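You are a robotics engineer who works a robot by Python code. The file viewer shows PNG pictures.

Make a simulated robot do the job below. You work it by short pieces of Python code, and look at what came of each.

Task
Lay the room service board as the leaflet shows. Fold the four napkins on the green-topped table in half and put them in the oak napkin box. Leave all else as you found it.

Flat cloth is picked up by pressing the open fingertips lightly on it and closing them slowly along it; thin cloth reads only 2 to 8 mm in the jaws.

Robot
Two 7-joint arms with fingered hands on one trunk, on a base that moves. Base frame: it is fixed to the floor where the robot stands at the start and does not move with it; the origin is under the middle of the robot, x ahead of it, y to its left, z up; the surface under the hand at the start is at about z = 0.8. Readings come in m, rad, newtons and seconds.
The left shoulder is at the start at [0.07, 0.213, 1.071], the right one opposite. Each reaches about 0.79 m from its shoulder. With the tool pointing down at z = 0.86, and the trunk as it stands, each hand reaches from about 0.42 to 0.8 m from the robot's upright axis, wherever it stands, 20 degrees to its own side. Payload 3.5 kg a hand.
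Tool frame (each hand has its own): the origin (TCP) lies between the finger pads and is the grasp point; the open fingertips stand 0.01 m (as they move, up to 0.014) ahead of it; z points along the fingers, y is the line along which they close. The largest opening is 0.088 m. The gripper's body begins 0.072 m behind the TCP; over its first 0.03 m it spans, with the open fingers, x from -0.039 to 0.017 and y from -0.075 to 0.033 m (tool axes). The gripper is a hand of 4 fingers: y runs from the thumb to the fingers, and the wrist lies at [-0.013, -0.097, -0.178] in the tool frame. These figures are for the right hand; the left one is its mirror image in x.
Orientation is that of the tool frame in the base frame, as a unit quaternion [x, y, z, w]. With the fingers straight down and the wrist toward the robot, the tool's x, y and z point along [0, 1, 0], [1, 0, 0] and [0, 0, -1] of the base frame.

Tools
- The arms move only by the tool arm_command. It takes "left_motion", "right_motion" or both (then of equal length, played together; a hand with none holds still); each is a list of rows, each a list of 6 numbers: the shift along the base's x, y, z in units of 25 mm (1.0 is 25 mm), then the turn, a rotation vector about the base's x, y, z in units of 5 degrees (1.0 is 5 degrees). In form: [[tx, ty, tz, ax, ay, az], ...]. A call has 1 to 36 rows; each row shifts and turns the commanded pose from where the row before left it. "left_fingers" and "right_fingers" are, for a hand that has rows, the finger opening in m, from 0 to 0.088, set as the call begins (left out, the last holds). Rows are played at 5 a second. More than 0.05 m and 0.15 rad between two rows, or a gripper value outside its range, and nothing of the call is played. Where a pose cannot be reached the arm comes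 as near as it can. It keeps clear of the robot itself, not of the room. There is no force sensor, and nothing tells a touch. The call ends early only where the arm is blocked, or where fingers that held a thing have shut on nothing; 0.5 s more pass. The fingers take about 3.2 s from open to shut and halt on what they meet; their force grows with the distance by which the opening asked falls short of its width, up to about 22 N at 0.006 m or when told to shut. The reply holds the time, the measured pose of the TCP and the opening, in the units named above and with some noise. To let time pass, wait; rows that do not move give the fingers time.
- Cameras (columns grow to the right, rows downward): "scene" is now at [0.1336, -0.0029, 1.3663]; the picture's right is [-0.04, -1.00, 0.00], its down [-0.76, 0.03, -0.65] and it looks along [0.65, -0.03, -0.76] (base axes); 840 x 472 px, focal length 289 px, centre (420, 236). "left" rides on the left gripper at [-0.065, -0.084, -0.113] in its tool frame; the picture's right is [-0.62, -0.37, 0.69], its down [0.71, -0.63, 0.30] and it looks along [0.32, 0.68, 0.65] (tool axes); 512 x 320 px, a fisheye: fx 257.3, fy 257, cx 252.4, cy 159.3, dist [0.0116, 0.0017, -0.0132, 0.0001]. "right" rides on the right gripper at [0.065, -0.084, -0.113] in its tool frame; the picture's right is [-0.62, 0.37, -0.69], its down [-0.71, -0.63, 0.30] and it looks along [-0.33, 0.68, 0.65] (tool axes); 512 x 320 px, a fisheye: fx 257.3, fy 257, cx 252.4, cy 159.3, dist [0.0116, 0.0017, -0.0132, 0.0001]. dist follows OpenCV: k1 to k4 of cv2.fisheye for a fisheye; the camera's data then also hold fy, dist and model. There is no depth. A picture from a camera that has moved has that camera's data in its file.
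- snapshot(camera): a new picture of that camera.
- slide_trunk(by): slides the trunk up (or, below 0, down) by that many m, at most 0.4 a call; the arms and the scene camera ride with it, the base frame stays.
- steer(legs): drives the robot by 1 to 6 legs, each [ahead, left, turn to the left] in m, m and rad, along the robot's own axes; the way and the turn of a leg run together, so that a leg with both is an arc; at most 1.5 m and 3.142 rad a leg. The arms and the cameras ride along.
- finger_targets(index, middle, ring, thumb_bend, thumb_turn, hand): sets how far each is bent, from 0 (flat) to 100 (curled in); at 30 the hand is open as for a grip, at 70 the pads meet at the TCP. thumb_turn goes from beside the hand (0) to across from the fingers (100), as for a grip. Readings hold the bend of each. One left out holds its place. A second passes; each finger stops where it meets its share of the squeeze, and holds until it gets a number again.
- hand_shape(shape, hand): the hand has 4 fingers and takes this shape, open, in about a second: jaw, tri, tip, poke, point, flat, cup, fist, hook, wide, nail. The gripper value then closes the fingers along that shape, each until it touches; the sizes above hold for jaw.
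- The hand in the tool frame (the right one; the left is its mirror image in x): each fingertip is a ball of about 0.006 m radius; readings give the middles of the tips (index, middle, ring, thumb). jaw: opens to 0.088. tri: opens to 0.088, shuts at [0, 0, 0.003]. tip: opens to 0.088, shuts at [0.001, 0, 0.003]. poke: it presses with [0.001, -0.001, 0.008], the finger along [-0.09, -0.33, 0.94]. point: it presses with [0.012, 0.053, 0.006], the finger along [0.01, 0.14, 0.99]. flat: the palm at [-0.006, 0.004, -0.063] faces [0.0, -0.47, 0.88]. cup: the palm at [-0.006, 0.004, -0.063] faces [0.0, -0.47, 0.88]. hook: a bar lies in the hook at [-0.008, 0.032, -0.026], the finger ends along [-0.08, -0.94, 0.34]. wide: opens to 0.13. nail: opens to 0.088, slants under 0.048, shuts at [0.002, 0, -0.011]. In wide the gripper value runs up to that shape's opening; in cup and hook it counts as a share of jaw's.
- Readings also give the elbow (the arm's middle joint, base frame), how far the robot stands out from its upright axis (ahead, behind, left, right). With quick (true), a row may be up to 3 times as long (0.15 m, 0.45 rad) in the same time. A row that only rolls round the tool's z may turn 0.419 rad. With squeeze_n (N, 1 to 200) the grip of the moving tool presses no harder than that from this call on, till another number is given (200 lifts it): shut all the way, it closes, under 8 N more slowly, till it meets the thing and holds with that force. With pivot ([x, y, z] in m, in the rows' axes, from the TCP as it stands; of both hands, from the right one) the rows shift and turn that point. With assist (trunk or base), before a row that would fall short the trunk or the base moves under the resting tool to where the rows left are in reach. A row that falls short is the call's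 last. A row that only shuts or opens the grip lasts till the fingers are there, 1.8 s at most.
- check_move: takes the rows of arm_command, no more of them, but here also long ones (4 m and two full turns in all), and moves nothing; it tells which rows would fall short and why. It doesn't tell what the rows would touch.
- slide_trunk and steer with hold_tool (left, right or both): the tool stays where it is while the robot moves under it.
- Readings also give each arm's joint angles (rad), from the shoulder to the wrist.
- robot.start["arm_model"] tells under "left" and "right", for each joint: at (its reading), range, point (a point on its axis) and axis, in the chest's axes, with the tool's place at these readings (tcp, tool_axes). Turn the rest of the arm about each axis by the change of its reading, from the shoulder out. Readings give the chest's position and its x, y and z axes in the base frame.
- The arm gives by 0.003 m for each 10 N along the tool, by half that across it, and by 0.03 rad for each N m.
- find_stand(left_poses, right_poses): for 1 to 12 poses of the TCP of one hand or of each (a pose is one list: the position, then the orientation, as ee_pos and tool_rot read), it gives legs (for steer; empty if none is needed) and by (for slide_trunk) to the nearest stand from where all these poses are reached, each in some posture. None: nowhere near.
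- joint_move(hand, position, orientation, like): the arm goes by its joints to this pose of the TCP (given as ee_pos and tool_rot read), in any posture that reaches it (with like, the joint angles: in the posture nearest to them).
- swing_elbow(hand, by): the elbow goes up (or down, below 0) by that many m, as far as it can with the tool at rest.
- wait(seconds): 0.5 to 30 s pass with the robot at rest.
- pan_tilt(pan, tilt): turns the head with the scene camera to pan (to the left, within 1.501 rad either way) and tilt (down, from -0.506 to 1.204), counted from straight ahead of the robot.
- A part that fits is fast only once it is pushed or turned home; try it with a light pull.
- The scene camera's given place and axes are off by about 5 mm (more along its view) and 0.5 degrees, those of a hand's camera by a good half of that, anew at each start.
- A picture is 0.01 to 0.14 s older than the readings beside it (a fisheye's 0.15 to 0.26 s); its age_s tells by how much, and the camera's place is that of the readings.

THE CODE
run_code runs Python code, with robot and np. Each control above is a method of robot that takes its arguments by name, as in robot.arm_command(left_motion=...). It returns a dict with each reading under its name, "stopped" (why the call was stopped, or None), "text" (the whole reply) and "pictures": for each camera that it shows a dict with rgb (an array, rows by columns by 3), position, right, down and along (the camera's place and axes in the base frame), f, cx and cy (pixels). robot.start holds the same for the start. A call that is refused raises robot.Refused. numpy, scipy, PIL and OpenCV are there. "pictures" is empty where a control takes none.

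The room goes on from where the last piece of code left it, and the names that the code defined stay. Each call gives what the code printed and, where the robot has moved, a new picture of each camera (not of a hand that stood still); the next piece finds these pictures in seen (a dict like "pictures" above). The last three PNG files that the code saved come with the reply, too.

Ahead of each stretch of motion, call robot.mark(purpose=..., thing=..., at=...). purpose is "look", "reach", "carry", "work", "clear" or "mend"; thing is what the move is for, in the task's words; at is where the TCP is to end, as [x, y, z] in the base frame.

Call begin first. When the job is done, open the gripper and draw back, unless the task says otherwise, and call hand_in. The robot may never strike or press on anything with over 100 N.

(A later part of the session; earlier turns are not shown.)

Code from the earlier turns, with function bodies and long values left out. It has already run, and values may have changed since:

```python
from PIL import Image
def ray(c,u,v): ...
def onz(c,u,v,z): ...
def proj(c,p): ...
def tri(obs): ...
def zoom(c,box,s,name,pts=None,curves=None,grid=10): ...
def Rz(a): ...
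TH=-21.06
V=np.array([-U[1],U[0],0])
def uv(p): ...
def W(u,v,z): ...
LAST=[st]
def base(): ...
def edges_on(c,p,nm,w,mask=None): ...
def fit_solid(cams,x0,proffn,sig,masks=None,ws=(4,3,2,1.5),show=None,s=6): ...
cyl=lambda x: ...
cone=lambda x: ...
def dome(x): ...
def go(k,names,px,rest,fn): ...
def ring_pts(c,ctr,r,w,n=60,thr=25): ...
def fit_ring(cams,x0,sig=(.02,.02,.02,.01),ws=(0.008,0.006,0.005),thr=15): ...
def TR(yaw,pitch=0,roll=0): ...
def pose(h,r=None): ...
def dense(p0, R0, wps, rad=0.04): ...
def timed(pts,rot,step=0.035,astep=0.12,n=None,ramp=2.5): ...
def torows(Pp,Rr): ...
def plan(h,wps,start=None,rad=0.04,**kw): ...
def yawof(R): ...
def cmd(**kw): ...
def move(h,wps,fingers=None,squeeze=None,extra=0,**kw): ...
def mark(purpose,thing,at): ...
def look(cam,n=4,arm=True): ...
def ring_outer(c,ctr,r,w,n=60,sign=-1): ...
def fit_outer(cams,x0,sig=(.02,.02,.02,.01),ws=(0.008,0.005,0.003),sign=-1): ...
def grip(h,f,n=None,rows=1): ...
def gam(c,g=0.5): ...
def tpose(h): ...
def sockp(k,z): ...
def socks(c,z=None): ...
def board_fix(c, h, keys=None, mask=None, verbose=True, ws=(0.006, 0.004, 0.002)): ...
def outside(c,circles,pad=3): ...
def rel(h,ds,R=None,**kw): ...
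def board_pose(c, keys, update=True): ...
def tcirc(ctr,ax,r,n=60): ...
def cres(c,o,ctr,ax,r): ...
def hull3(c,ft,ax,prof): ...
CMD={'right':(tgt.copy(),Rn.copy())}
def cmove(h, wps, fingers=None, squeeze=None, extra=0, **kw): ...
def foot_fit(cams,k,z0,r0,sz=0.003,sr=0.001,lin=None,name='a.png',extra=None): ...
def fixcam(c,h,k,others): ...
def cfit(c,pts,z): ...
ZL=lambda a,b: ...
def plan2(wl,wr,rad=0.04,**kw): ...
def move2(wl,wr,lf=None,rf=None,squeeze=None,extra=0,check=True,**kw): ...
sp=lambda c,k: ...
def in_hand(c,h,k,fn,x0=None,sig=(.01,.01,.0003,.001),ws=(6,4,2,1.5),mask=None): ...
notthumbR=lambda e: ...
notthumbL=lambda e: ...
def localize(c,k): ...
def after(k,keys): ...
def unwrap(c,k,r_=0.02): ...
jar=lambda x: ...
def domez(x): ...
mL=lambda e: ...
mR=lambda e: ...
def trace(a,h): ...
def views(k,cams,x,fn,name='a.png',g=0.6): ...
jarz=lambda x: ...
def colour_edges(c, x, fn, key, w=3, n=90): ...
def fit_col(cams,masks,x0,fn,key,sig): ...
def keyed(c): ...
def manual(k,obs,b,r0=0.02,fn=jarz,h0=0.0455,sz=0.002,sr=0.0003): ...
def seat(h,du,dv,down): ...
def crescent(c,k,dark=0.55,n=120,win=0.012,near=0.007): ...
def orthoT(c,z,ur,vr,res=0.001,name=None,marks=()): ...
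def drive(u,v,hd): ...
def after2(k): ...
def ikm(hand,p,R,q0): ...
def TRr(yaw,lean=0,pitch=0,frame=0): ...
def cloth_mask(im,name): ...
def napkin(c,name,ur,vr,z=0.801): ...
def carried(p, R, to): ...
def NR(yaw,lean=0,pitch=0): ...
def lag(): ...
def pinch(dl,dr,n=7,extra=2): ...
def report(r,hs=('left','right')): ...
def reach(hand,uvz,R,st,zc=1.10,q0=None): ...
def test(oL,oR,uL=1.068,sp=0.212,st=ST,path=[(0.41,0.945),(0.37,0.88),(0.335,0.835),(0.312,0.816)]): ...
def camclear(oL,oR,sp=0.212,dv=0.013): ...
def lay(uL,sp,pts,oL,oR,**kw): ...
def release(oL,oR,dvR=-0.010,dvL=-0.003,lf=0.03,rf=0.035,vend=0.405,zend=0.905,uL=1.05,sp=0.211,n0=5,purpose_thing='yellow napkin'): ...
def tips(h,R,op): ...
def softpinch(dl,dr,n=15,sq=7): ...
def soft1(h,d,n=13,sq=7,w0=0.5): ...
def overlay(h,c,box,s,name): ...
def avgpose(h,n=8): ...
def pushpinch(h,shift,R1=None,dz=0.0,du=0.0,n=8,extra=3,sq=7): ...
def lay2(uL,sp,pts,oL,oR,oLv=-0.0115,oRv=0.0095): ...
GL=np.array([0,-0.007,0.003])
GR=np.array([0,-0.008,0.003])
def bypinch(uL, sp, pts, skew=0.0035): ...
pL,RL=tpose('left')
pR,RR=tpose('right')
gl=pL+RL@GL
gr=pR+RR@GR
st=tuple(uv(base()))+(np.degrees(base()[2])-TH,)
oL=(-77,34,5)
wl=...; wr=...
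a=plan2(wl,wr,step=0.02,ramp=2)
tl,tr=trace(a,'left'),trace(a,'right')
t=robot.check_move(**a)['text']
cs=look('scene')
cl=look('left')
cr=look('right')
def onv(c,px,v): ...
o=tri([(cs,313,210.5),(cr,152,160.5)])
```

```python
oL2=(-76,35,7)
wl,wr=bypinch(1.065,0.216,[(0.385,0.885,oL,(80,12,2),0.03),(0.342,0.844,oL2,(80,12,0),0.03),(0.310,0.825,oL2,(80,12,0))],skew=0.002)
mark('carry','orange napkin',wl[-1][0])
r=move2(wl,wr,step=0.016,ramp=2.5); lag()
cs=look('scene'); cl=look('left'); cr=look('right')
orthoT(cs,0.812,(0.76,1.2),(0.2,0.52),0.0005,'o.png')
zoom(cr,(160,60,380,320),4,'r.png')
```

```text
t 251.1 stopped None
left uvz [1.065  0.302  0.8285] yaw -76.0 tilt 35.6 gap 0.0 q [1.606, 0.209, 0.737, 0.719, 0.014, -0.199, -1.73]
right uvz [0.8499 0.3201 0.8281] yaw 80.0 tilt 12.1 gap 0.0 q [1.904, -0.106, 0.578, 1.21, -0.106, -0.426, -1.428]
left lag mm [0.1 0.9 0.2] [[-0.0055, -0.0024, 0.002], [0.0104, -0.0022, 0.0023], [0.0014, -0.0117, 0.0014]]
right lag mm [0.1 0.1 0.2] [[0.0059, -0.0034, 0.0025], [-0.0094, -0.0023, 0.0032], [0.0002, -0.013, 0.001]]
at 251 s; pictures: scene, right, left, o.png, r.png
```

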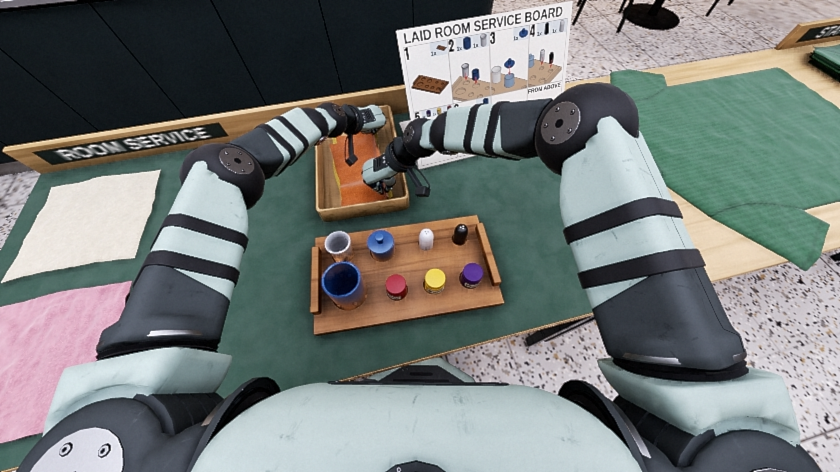

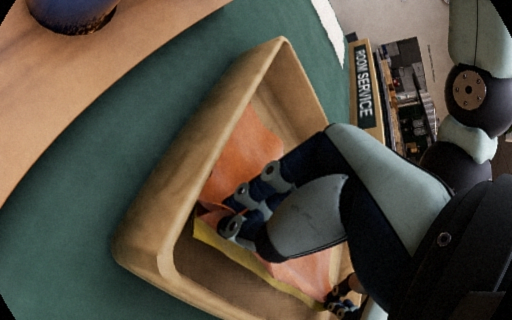

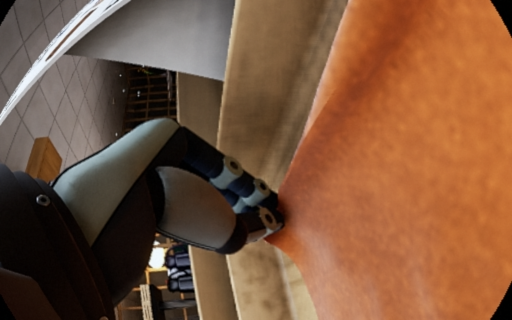

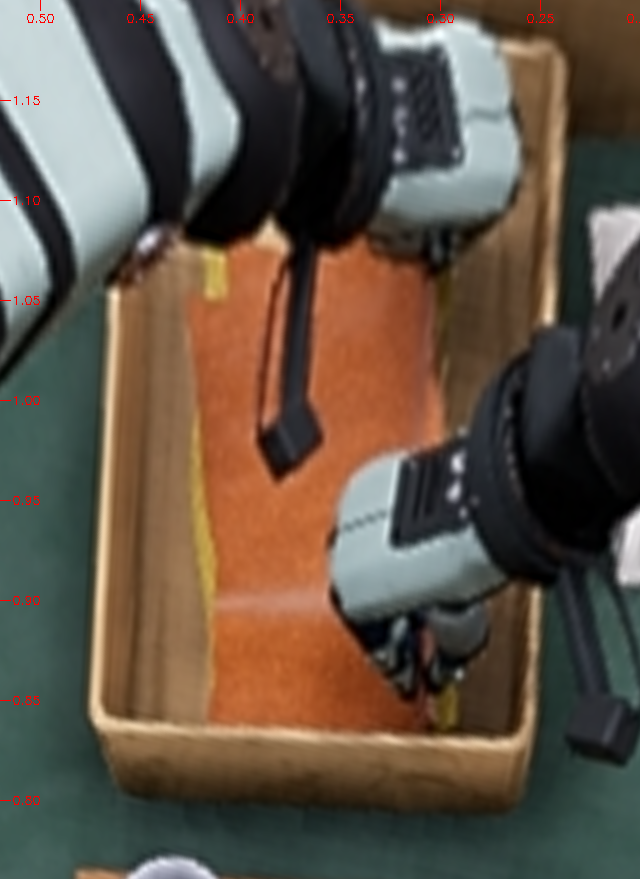

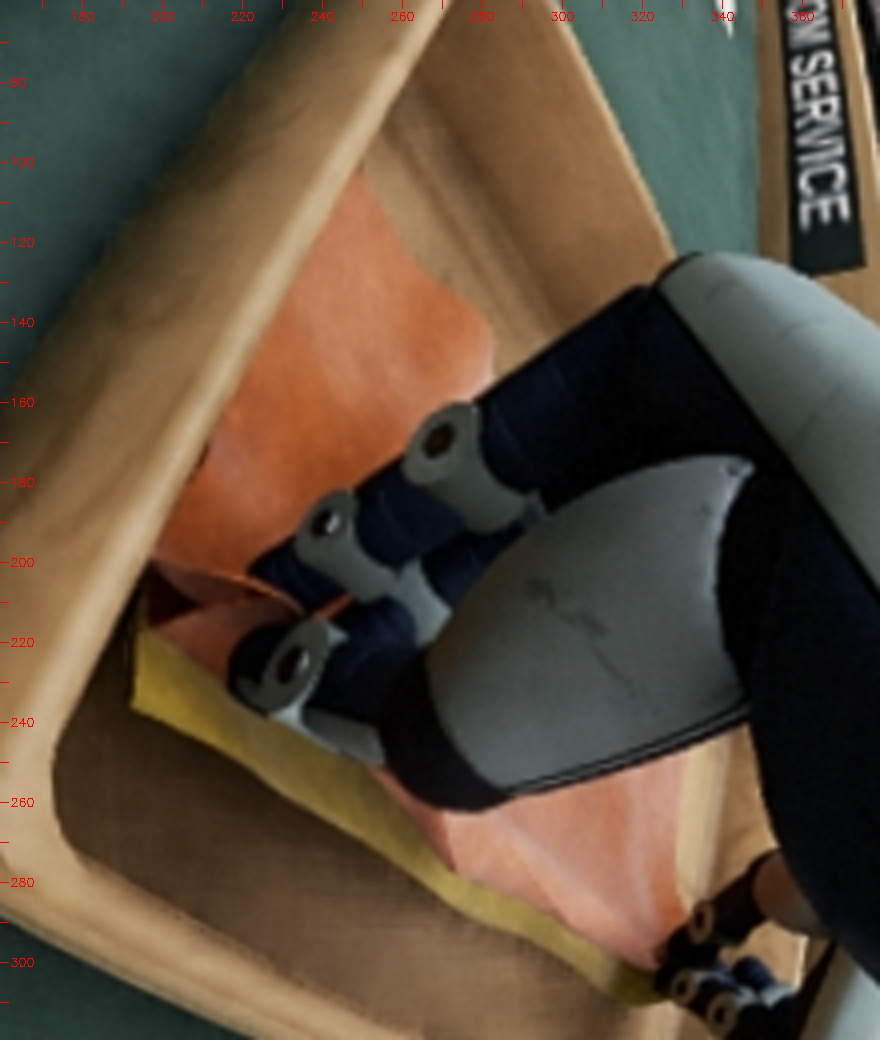

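```python
r=release((-78,22,2),(80,3),dvR=-0.008,dvL=-0.002,lf=0.03,rf=0.035,uL=1.025,sp=0.215,vend=0.405,zend=0.915,purpose_thing='orange napkin')
cs=look('scene'); cl=look('left'); cr=look('right')
Image.fromarray(np.hstack([orthoT(c,0.812,(0.76,1.16),(0.22,0.5),0.0006)[1] for c in (cs,cl,cr)])).save('o.png')
zoom(cl,(250,0,512,320),3,'l.png')
```

```text
t 255.8 stopped None
left uvz [1.0252 0.3997 0.9154] yaw -77.7 tilt 22.1 gap 0.0304 q [1.943, 0.478, 0.721, 1.026, 0.23, -0.511, -1.754]
right uvz [0.8103 0.4118 0.9154] yaw 80.1 tilt 3.4 gap 0.0353 q [2.079, -0.23, 0.747, 1.197, -0.021, -0.607, -1.152]
at 256 s; pictures: scene, right, left, o.png, l.png
```

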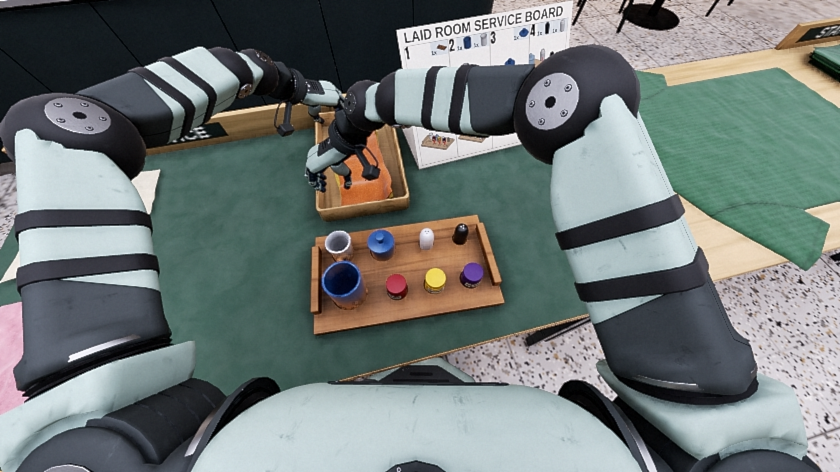

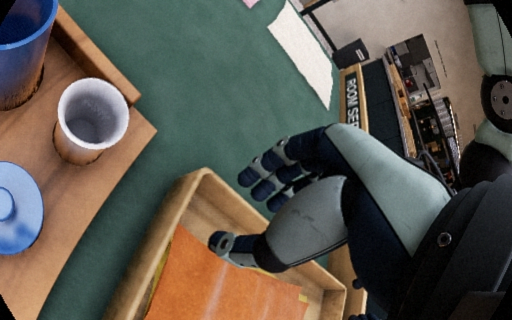

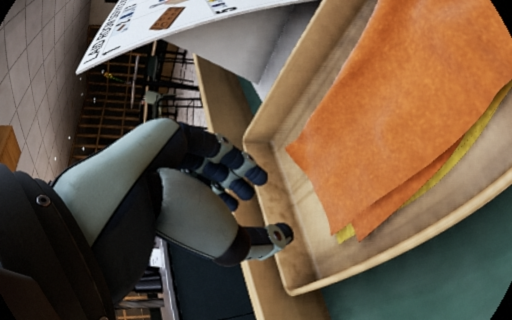

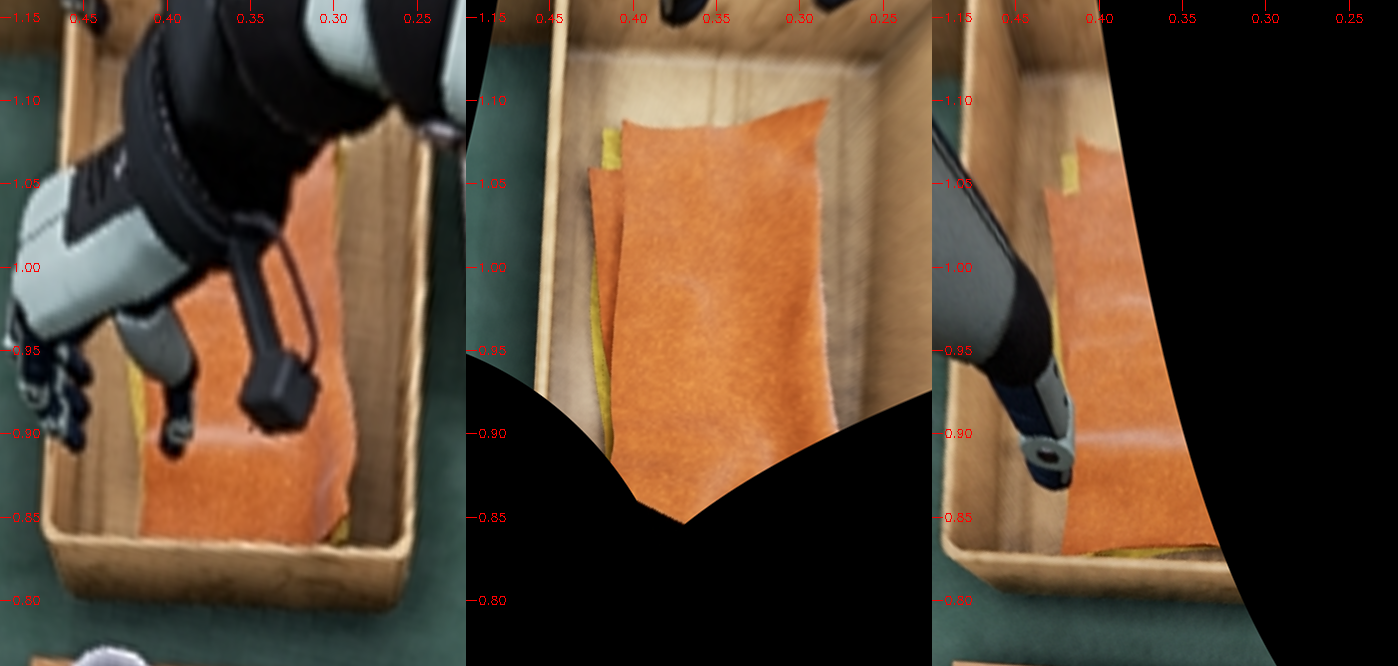

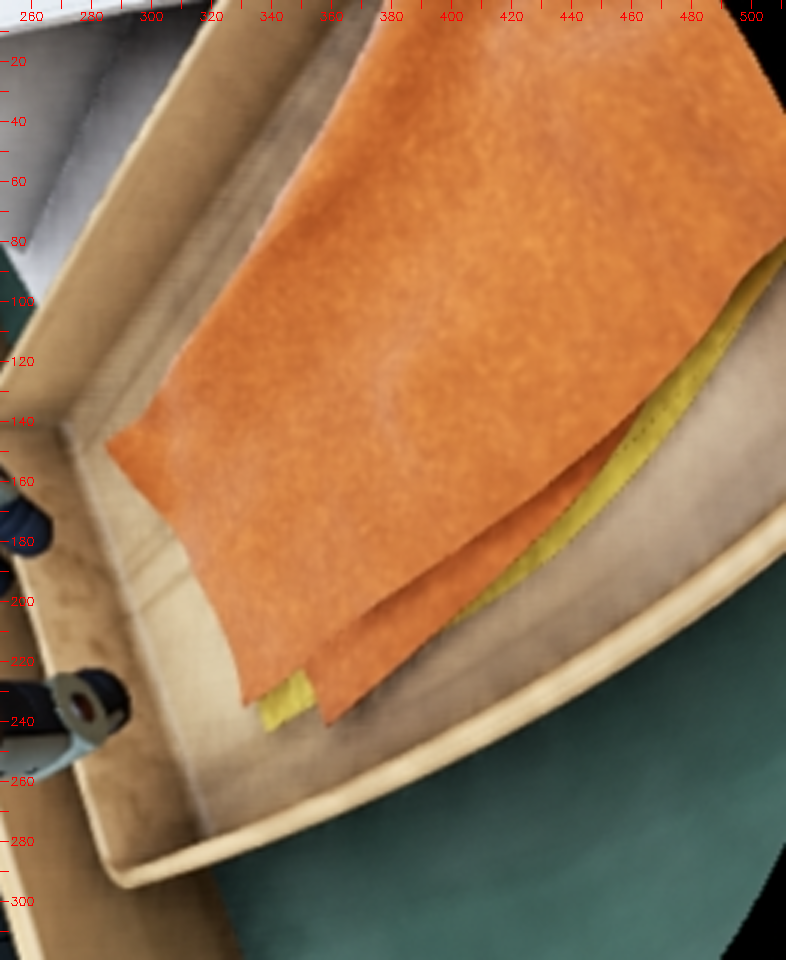

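```python
for st in [(0.14,0.945,-5),(0.14,0.975,-9),(0.15,0.99,-13),(0.17,0.99,-13),(0.17,0.97,-9),(0.19,0.98,-9)]:
    out=[]
    for v in (0.998,1.025):
        e=reach('right',(0.523,v,0.807),NR(85),st,q0=np.array([2.3,-0.05,0.64,1.8,-0.2,-0.2,-0.9])); out.append(('R',round(e[1],2),e[0].round(2).tolist()))
    e=reach('left',(0.742,0.972,0.807),NR(-85),st,q0=np.array([2.0,0.4,0.8,1.2,0.3,-0.7,-1.5])); out.append(('L',round(e[1],2),e[0].round(2).tolist()))
    print(st,out, 'leg dist %.3f'%np.hypot(0.5-st[0],1.135-st[1]))
cs=look('scene'); orthoT(cs,0.801,(0.45,1.12),(0.8,1.2),0.001,'o.png');
```

```text
(0.14, 0.945, -5) [('R', np.float64(0.0), [2.12, -0.13, 0.53, 1.86, -0.22, -0.06, -1.18]), ('R', np.float64(0.0), [2.09, -0.17, 0.6, 1.8, -0.15, -0.07, -1.15]), ('L', np.float64(0.0), [1.74, 0.28, 0.75, 1.04, 0.18, -0.73, -1.65])] leg dist 0.407
(0.14, 0.975, -9) [('R', np.float64(0.0), [2.11, -0.12, 0.52, 1.85, -0.24, -0.11, -1.25]), ('R', np.float64(0.0), [2.09, -0.16, 0.58, 1.8, -0.19, -0.11, -1.2]), ('L', np.float64(0.0), [1.76, 0.33, 0.75, 1.11, 0.19, -0.65, -1.62])] leg dist 0.394
(0.15, 0.99, -13) [('R', np.float64(0.0), [2.11, -0.15, 0.53, 1.85, -0.25, -0.13, -1.27]), ('R', np.float64(0.0), [2.07, -0.16, 0.63, 1.8, -0.15, -0.13, -1.26]), ('L', np.float64(0.0), [1.81, 0.43, 0.74, 1.26, 0.2, -0.56, -1.6])] leg dist 0.379
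(0.17, 0.99, -13) [('R', np.float64(0.0), [2.13, -0.13, 0.56, 1.93, -0.23, -0.07, -1.29]), ('R', np.float64(0.0), [2.09, -0.16, 0.64, 1.88, -0.14, -0.07, -1.26]), ('L', np.float64(0.0), [1.84, 0.47, 0.74, 1.38, 0.21, -0.48, -1.6])] leg dist 0.360
(0.17, 0.97, -9) [('R', np.float64(0.0), [2.14, -0.13, 0.54, 1.96, -0.23, -0.02, -1.24]), ('R', np.float64(0.0), [2.11, -0.17, 0.62, 1.91, -0.16, -0.02, -1.19]), ('L', np.float64(0.0), [1.82, 0.41, 0.75, 1.32, 0.2, -0.54, -1.62])] leg dist 0.369
(0.19, 0.98, -9) [('R', np.float64(0.0), [2.16, -0.12, 0.53, 2.05, -0.25, 0.04, -1.26]), ('R', np.float64(0.0), [2.13, -0.14, 0.62, 2.0, -0.15, 0.04, -1.22]), ('L', np.float64(0.0), [1.85, 0.42, 0.75, 1.42, 0.21, -0.46, -1.6])] leg dist 0.347
at 256 s; pictures: o.png
```

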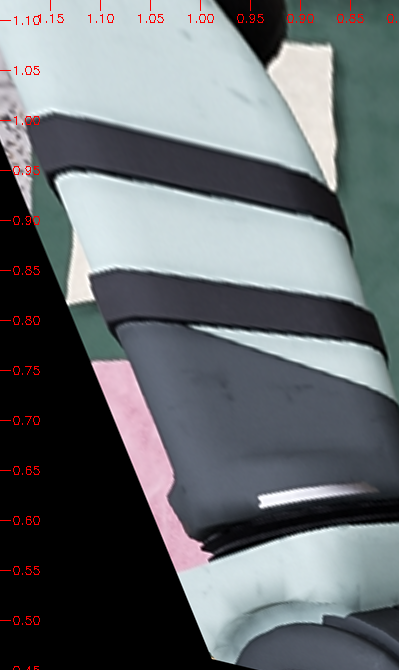

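```python
mark('reach','pink napkin',W(0.89,1.05,0.915))
r=drive(0.16,0.975,-11)
cs=look('scene'); cl=look('left'); cr=look('right')
Image.fromarray(np.hstack([orthoT(c,0.800,(0.44,1.12),(0.82,1.18),0.0008)[1] for c in (cs,cl,cr)])).save('o.png')
```

```text
leg [-0.257  0.58   0.047] took 4.1 at [0.1613 0.9927] -10.34 None
t 259.9 stopped None
left uvz [0.8939 1.0786 0.915 ] yaw -74.4 tilt 22.1 gap 0.0304 q [1.943, 0.48, 0.721, 1.026, 0.229, -0.511, -1.756]
right uvz [0.678  1.0778 0.9152] yaw 83.4 tilt 3.2 gap 0.0353 q [2.079, -0.229, 0.749, 1.199, -0.021, -0.607, -1.152]
at 260 s; pictures: scene, right, left, o.png
```

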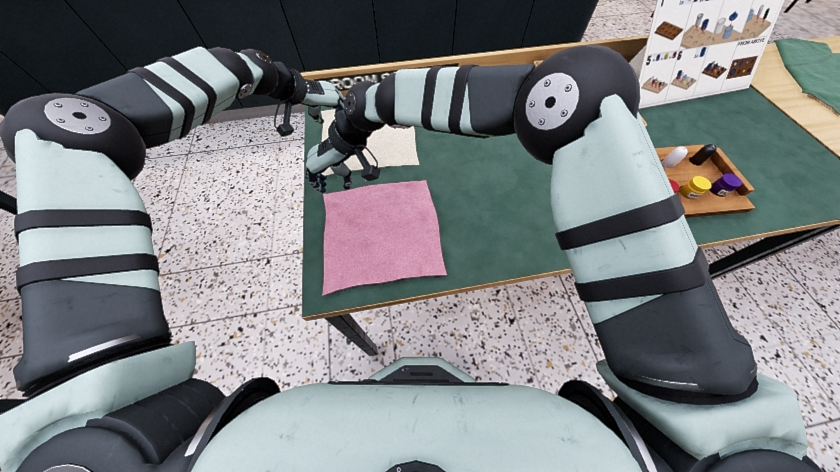

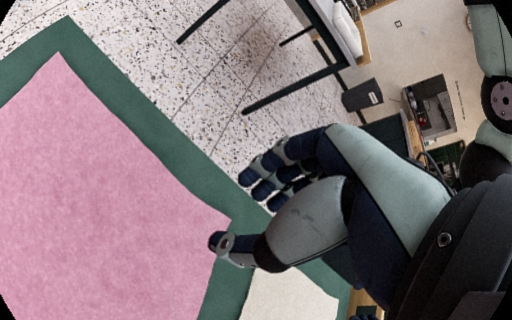

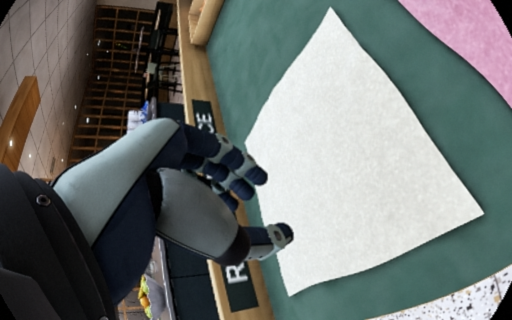

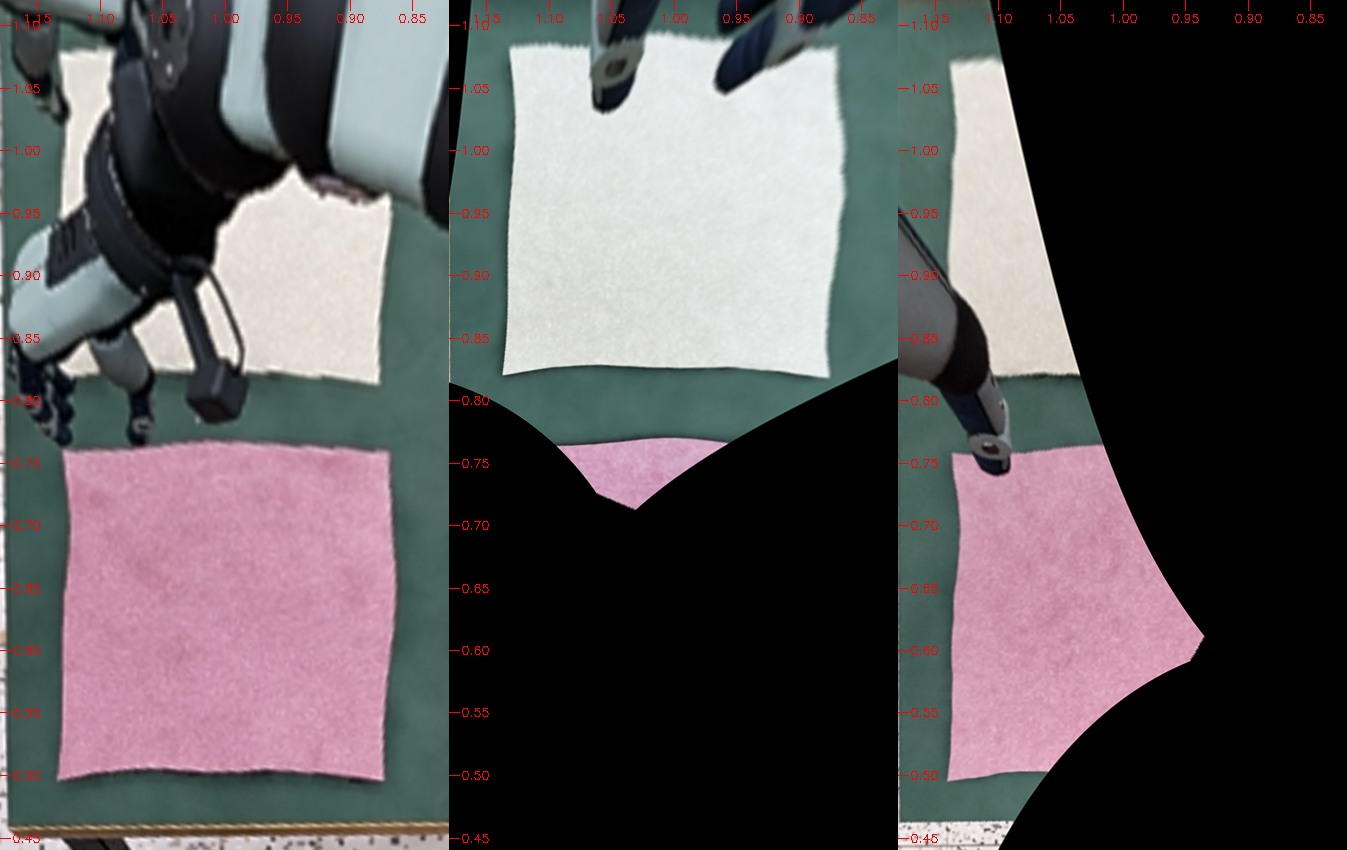

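```python
PL=(-87,0,0); PR=(83,0,0)
pl=W(0.745,1.003,0.822); pr=W(0.527,1.004,0.822)
mark('reach','pink napkin',pl-[0,0,0.015])
r=move2([(pl+W(0.015,0.008,0.03),None,0.03),(pl,NR(*PL))],[(pr+W(0.015,0.008,0.03),None,0.03),(pr,NR(*PR))],lf=0.045,rf=0.045,step=0.028); lag()
cs=look('scene'); cl=look('left'); cr=look('right')
def tipmarks(h):
    p,R=tpose(h); return [p+R@np.array(t) for t in LAST[0][h+'_fingertips']]
zoom(cs,(300,160,480,320),6,'s.png',pts=list(proj(cs,tipmarks('left')+tipmarks('right'))))
Image.fromarray(np.hstack([orthoT(c,0.801,(0.46,0.82),(0.83,1.17),0.0007)[1] for c in (cs,cl,cr)])).save('o.png')
```

```text
t 262.7 stopped None
left uvz [0.7439 1.0021 0.822 ] yaw -87.1 tilt 0.3 gap 0.0441 q [1.876, 0.463, 0.73, 1.339, 0.222, -0.593, -1.658]
right uvz [0.5277 1.0039 0.8214] yaw 83.2 tilt 0.2 gap 0.0437 q [2.131, -0.021, 0.628, 1.967, -0.11, -0.059, -1.286]
left lag mm [-1.1 -0.9  0. ] [[-0.0055, 0.0285, 0.0036], [0.0098, 0.0275, 0.0028], [-0.0003, -0.0287, 0.002]]
right lag mm [ 0.7 -0.1 -0.6] [[0.0052, 0.0278, 0.0035], [-0.0088, 0.0275, 0.0034], [0.0004, -0.0289, 0.002]]
at 263 s; pictures: scene, right, left, s.png, o.png
```

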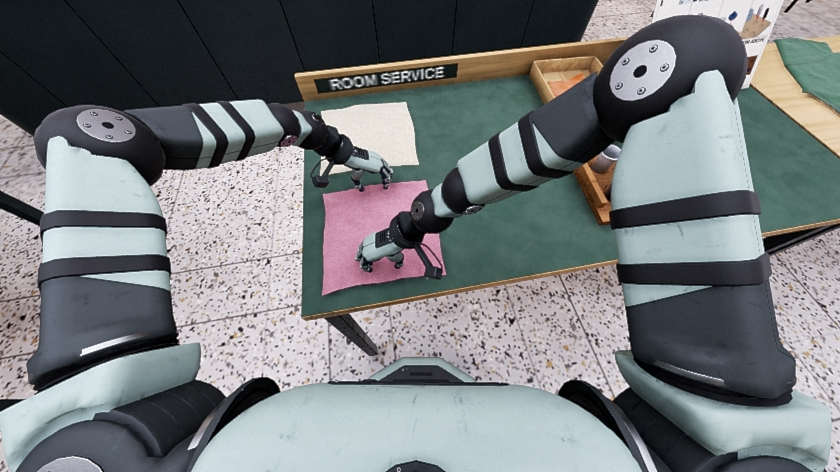

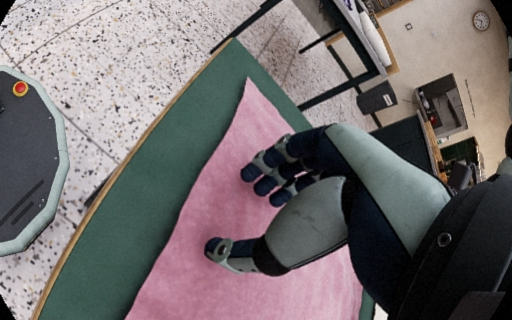

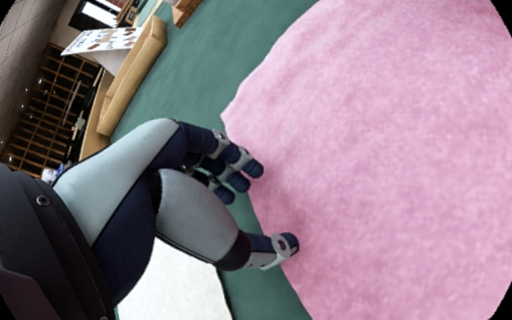

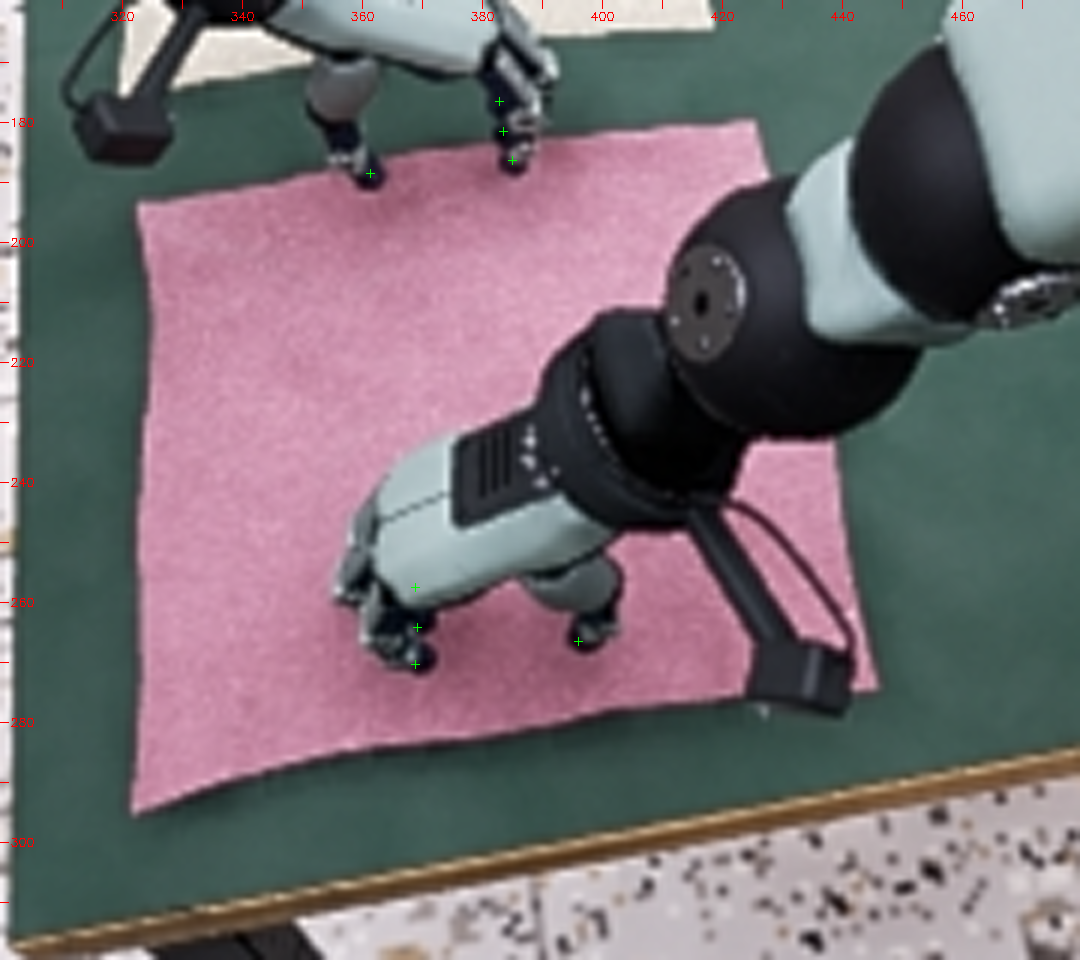

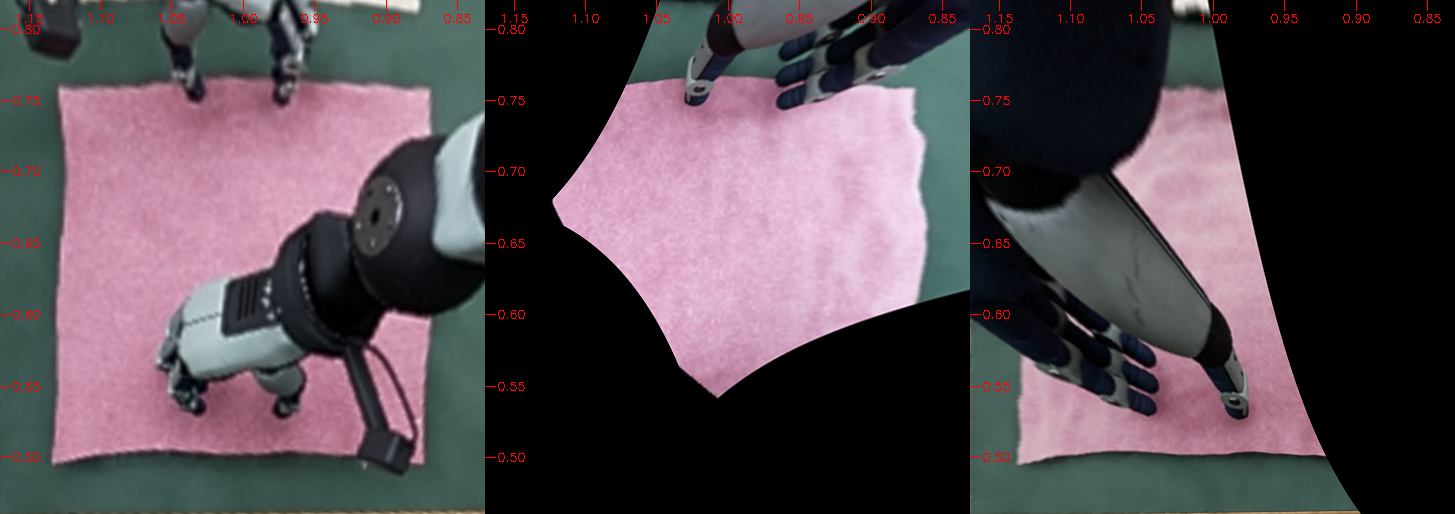

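```python
pl=W(0.745,1.003,0.8066); pr=W(0.526,1.004,0.8066)
r=move2([(pl,None)],[(pr,None)],n=3,extra=1); lag()
```

```text
t 264.0 stopped None
left uvz [0.7445 1.0016 0.8091] yaw -87.1 tilt 0.1 gap 0.0433 q [1.84, 0.454, 0.726, 1.316, 0.201, -0.585, -1.667]
right uvz [0.5271 1.0042 0.8087] yaw 83.0 tilt 0.4 gap 0.0445 q [2.082, -0.017, 0.63, 1.951, -0.094, -0.038, -1.316]
left lag mm [-0.5 -1.4  2.5] [[-0.0061, 0.0273, 0.003], [0.0098, 0.0275, 0.0028], [-0.0003, -0.0287, 0.002]]
right lag mm [1.1 0.2 2.1] [[0.0052, 0.0278, 0.0035], [-0.0096, 0.0289, 0.003], [-0.0013, -0.0296, 0.0021]]
at 264 s; pictures: scene, right, left
```

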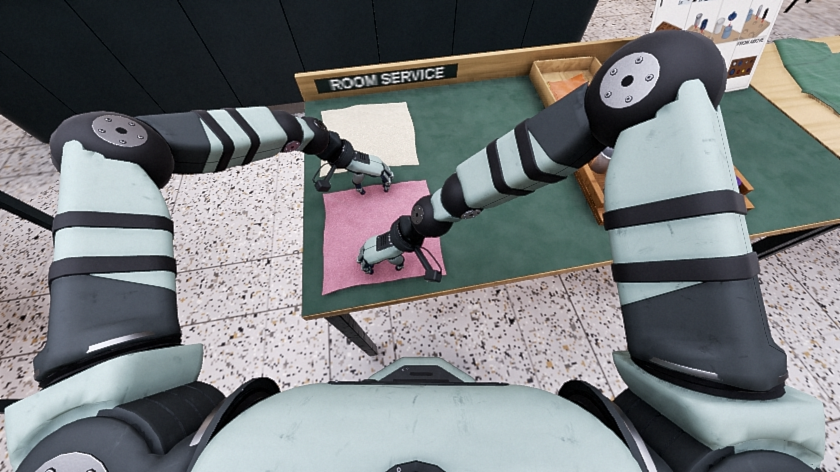

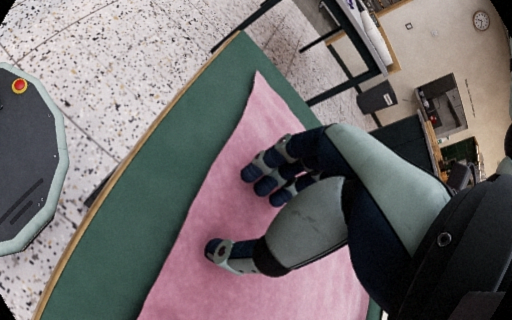

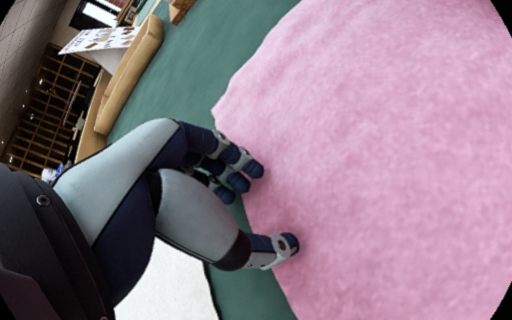

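```python
def pushpinch2(shift,dul,dur,dz=0.0,n=10,extra=3,sq=7,hands=('left','right')):
    a={}; D={}
    for h,du in (('left',dul),('right',dur)):
        if h not in hands: continue
        p0,R0=CMD[h]; y=R0[:,1].copy(); y[2]=0; y/=np.linalg.norm(y)
        d=y*shift+W(du,0,dz); rows=np.zeros((n+extra,6)); rows[:n,:3]=d/n/0.025
        a[h+'_motion']=rows.tolist(); a[h+'_fingers']=0.0; D[h]=d
    r=cmd(squeeze_n=sq,**a)
    for h in D: CMD[h]=(CMD[h][0]+D[h],CMD[h][1]) if not r['stopped'] else tpose(h)
    lag(); print(r['left_bend'],r['right_bend']); return r
mark('work','pink napkin',W(0.738,0.975,0.807))
r=pushpinch2(0.028,-0.009,0.0,dz=0.0003)
cs=look('scene'); cl=look('left'); cr=look('right')
Image.fromarray(np.hstack([orthoT(c,0.801,(0.46,0.82),(0.83,1.17),0.0007)[1] for c in (cs,cl,cr)])).save('o.png')
Image.fromarray(np.hstack([zoom(cl,(200,130,340,280),5,None),zoom(cr,(170,130,310,280),5,None)])).save('h.png')
```

```text
t 267.1 stopped None
left uvz [0.7374 0.9743 0.809 ] yaw -87.1 tilt 0.1 gap 0.0021 q [1.82, 0.415, 0.789, 1.321, 0.253, -0.539, -1.655]
right uvz [0.5299 1.0302 0.8086] yaw 83.2 tilt 0.3 gap 0.0021 q [2.07, -0.087, 0.675, 1.892, -0.063, -0.044, -1.255]
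left lag mm [-0.1 -0.8  2.1] [[-0.0045, -0.002, 0.0018], [0.0087, -0.0007, 0.0014], [0.0003, -0.0142, 0.0018]]
right lag mm [ 0.5 -1.6  1.7] [[0.0038, -0.006, 0.0], [-0.0092, -0.0039, 0.0024], [-0.0008, -0.0184, 0.0025]]
[72.0, 72.0, 72.0, 63.0, 100.0] [73.0, 73.0, 72.0, 60.0, 100.0]
at 267 s; pictures: scene, right, left, o.png, h.png
```

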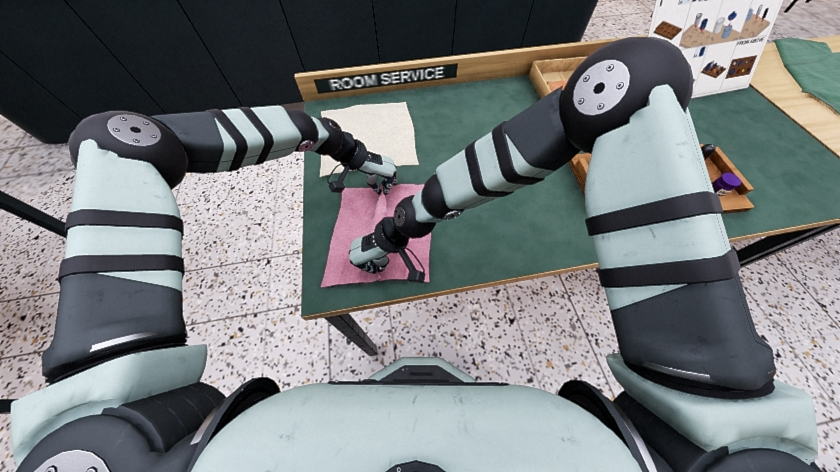

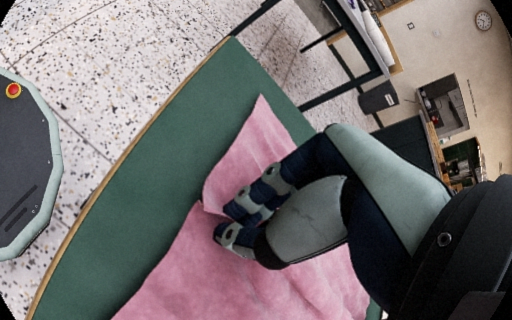

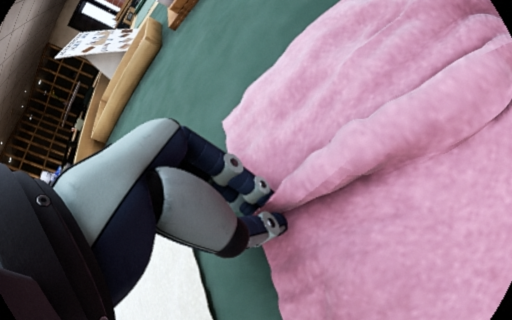

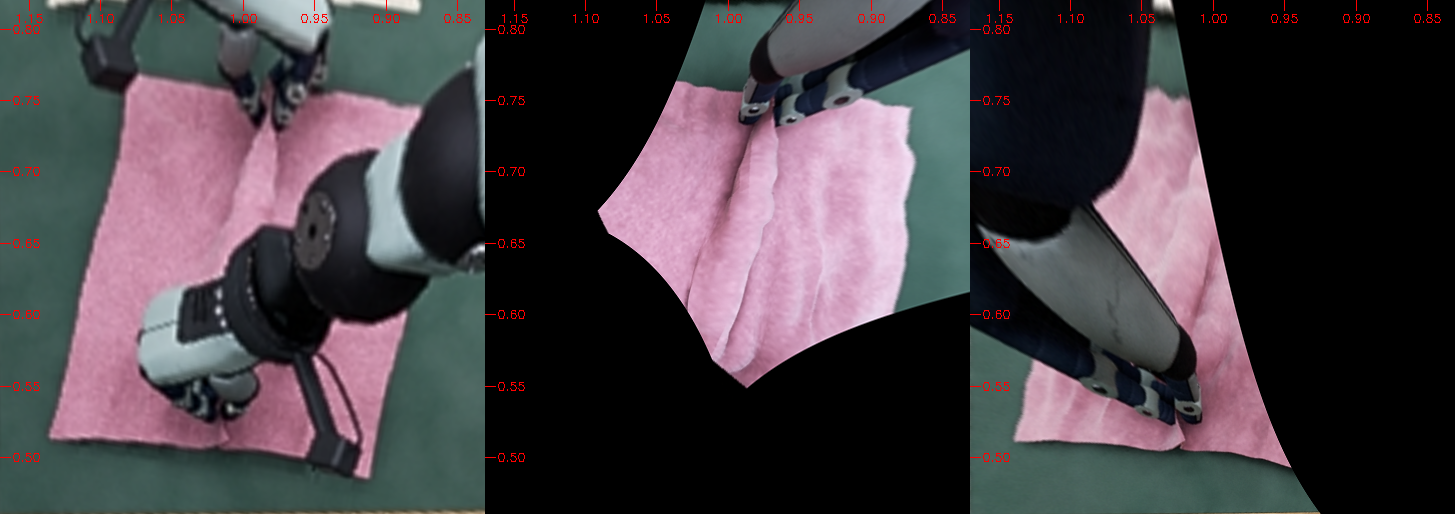

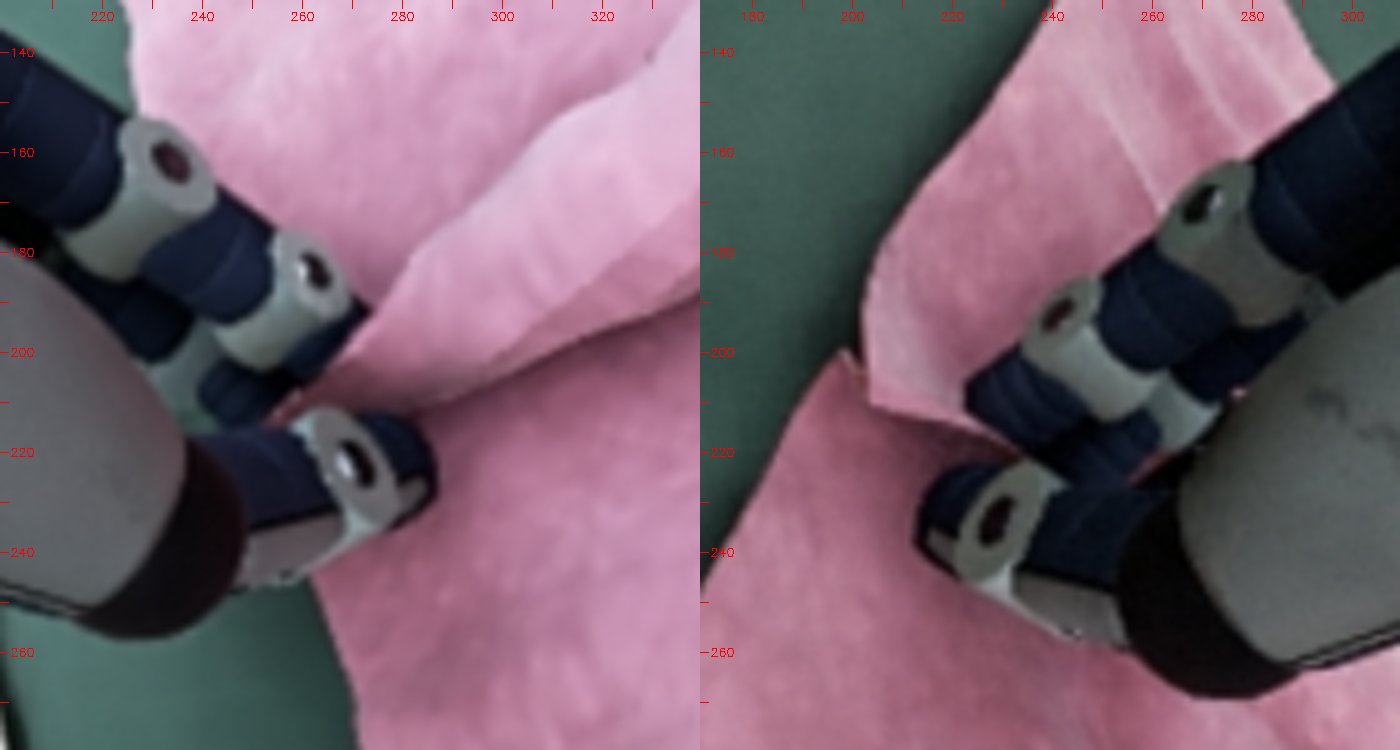

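```python
ST=(0.286,0.355,-13.3); oL=(-77,34,5); oR=(80,12,5)
wl,wr=bypinch(1.066,0.214,[(0.433,0.932,oL,oR)],skew=0.003)
wl=carried(*wl[0],ST); wr=carried(*wr[0],ST); print(uv(wl[0]),uv(wr[0]))
gl=CMD['left'][0]+CMD['left'][1]@GL; gr=CMD['right'][0]+CMD['right'][1]@np.array([0,-0.011,0.003]); print(uv(gl),uv(gr),np.linalg.norm(gl-gr))
ml=W(0.752,1.005,0.915); mr=W(0.541,1.036,0.915)
a=plan2([(CMD['left'][0]+W(0.001,0.003,0.03),None,0.02),(ml,NR(-85,5,0),0.04),wl],[(CMD['right'][0]+W(0,0,0.03),None,0.02),(mr,NR(83,1,0),0.04),wr],step=0.02,astep=0.08,ramp=3)
tl,tr=trace(a,'left'),trace(a,'right'); print(np.c_[tl,tr,np.linalg.norm(tl-tr,axis=1)].round(3)); print(robot.check_move(**a)['text'][:200])
```

```text
[0.9368 1.0994] [0.7229 1.1094]
[0.7371 0.982 ] [0.5281 1.0209] 0.21260596832501263
[[0.738 0.975 0.81  0.529 1.032 0.81  0.216]
 [0.738 0.976 0.82  0.529 1.032 0.819 0.216]
 [0.739 0.979 0.836 0.53  1.032 0.835 0.216]
 [0.742 0.984 0.855 0.532 1.033 0.853 0.215]
 [0.745 0.99  0.873 0.535 1.034 0.871 0.215]
 [0.749 0.997 0.891 0.538 1.035 0.889 0.214]
 [0.758 1.006 0.906 0.547 1.039 0.905 0.214]
 [0.772 1.015 0.915 0.562 1.044 0.915 0.213]
 [0.789 1.024 0.919 0.578 1.051 0.919 0.213]
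 [0.807 1.033 0.921 0.595 1.058 0.921 0.213]
 [0.824 1.042 0.923 0.612 1.065 0.923 0.213]
 [0.841 1.051 0.925 0.629 1.072 0.925 0.213]
 [0.859 1.059 0.927 0.646 1.078 0.927 0.213]
 [0.876 1.068 0.928 0.663 1.085 0.929 0.213]
 [0.893 1.077 0.93  0.68  1.092 0.931 0.214]
 [0.911 1.086 0.932 0.697 1.099 0.933 0.214]
 [0.925 1.093 0.934 0.712 1.105 0.934 0.214]
 [0.934 1.098 0.935 0.72  1.108 0.935 0.214]
 [0.937 1.099 0.935 0.723 1.109 0.936 0.214]]
every row is in reach
left fingertips at the last pose, as now bent (base frame): [[1.265, 0.693, 0.93], [1.277, 0.691, 0.938], [1.288, 0.691, 0.948], [1.271, 0.705, 0.932]]
right fingertips at the la
at 267 s; pictures: scene
```

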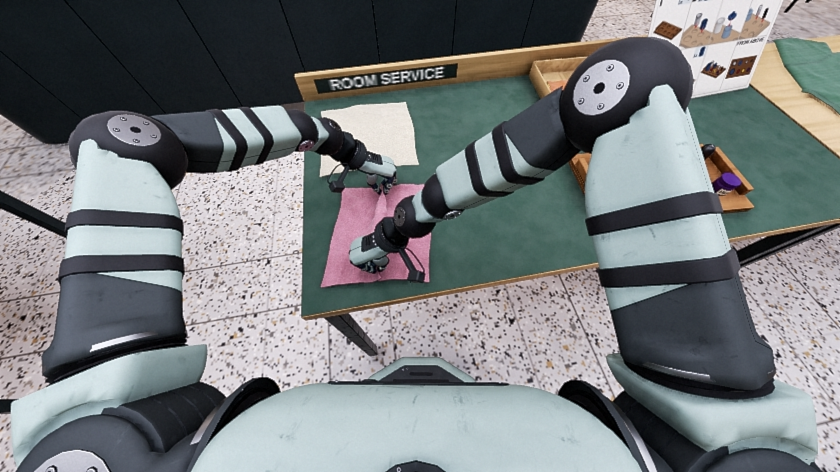

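```python
wl,wr=bypinch(1.066,0.214,[(0.433,0.935,oL,oR)],skew=0.003)
wl=carried(*wl[0],ST); wr=carried(*wr[0],ST)
ml=W(0.752,1.005,0.955); mr=W(0.540,1.036,0.955)
save=dict(CMD)
for h in ('left','right'): CMD[h]=(CMD[h][0]+[0,0,0.002],CMD[h][1])
a=plan2([(CMD['left'][0]+W(0.001,0.003,0.03),None,0.02),(ml,NR(-85,6,0),0.05),wl],[(CMD['right'][0]+W(0,0,0.03),None,0.02),(mr,NR(83,1,0),0.05),wr],step=0.02,astep=0.08,ramp=3.5)
CMD.update(save)
for k in a: a[k]=[[0,0,0.001/0.025,0,0,0]]*2+a[k]
tl,tr=trace(a,'left'),trace(a,'right'); print(np.linalg.norm(tl-tr,axis=1).round(3)); assert robot.check_move(**a)['text'].startswith('every row')
mark('work','pink napkin',wl[0])
r=cmd(left_fingers=0.0,right_fingers=0.0,squeeze_n=12,**a)
if not r['stopped']: CMD['left']=wl; CMD['right']=wr
lag()
cs=look('scene'); cl=look('left'); cr=look('right')
zoom(cs,(280,120,380,220),8,'s.png'); zoom(cr,(100,170,380,320),4,'r.png'); zoom(cl,(230,0,512,320),3,'l.png')
```

```text
[0.216 0.216 0.216 0.216 0.216 0.216 0.215 0.215 0.215 0.215 0.215 0.215 0.214 0.214 0.214 0.214 0.214 0.214 0.214 0.214 0.214 0.214 0.214]
t 272.7 stopped None
left uvz [0.937  1.0989 0.9376] yaw -74.0 tilt 34.2 gap 0.0 q [1.929, 0.499, 0.696, 0.972, 0.103, -0.394, -1.829]
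right uvz [0.7233 1.1095 0.9381] yaw 82.8 tilt 12.9 gap 0.0 q [2.044, -0.304, 0.737, 1.03, -0.065, -0.539, -1.166]
left lag mm [ 0.2 -0.4 -0.5] [[-0.0056, -0.0026, 0.0025], [0.0087, -0.0027, 0.0026], [0.0003, -0.0127, 0.0017]]
right lag mm [ 0.5  0.1 -0.5] [[0.0049, -0.0048, 0.0003], [-0.0092, -0.0049, 0.0019], [-0.0002, -0.0153, 0.0018]]
at 273 s; pictures: scene, right, left, s.png, r.png, l.png
```

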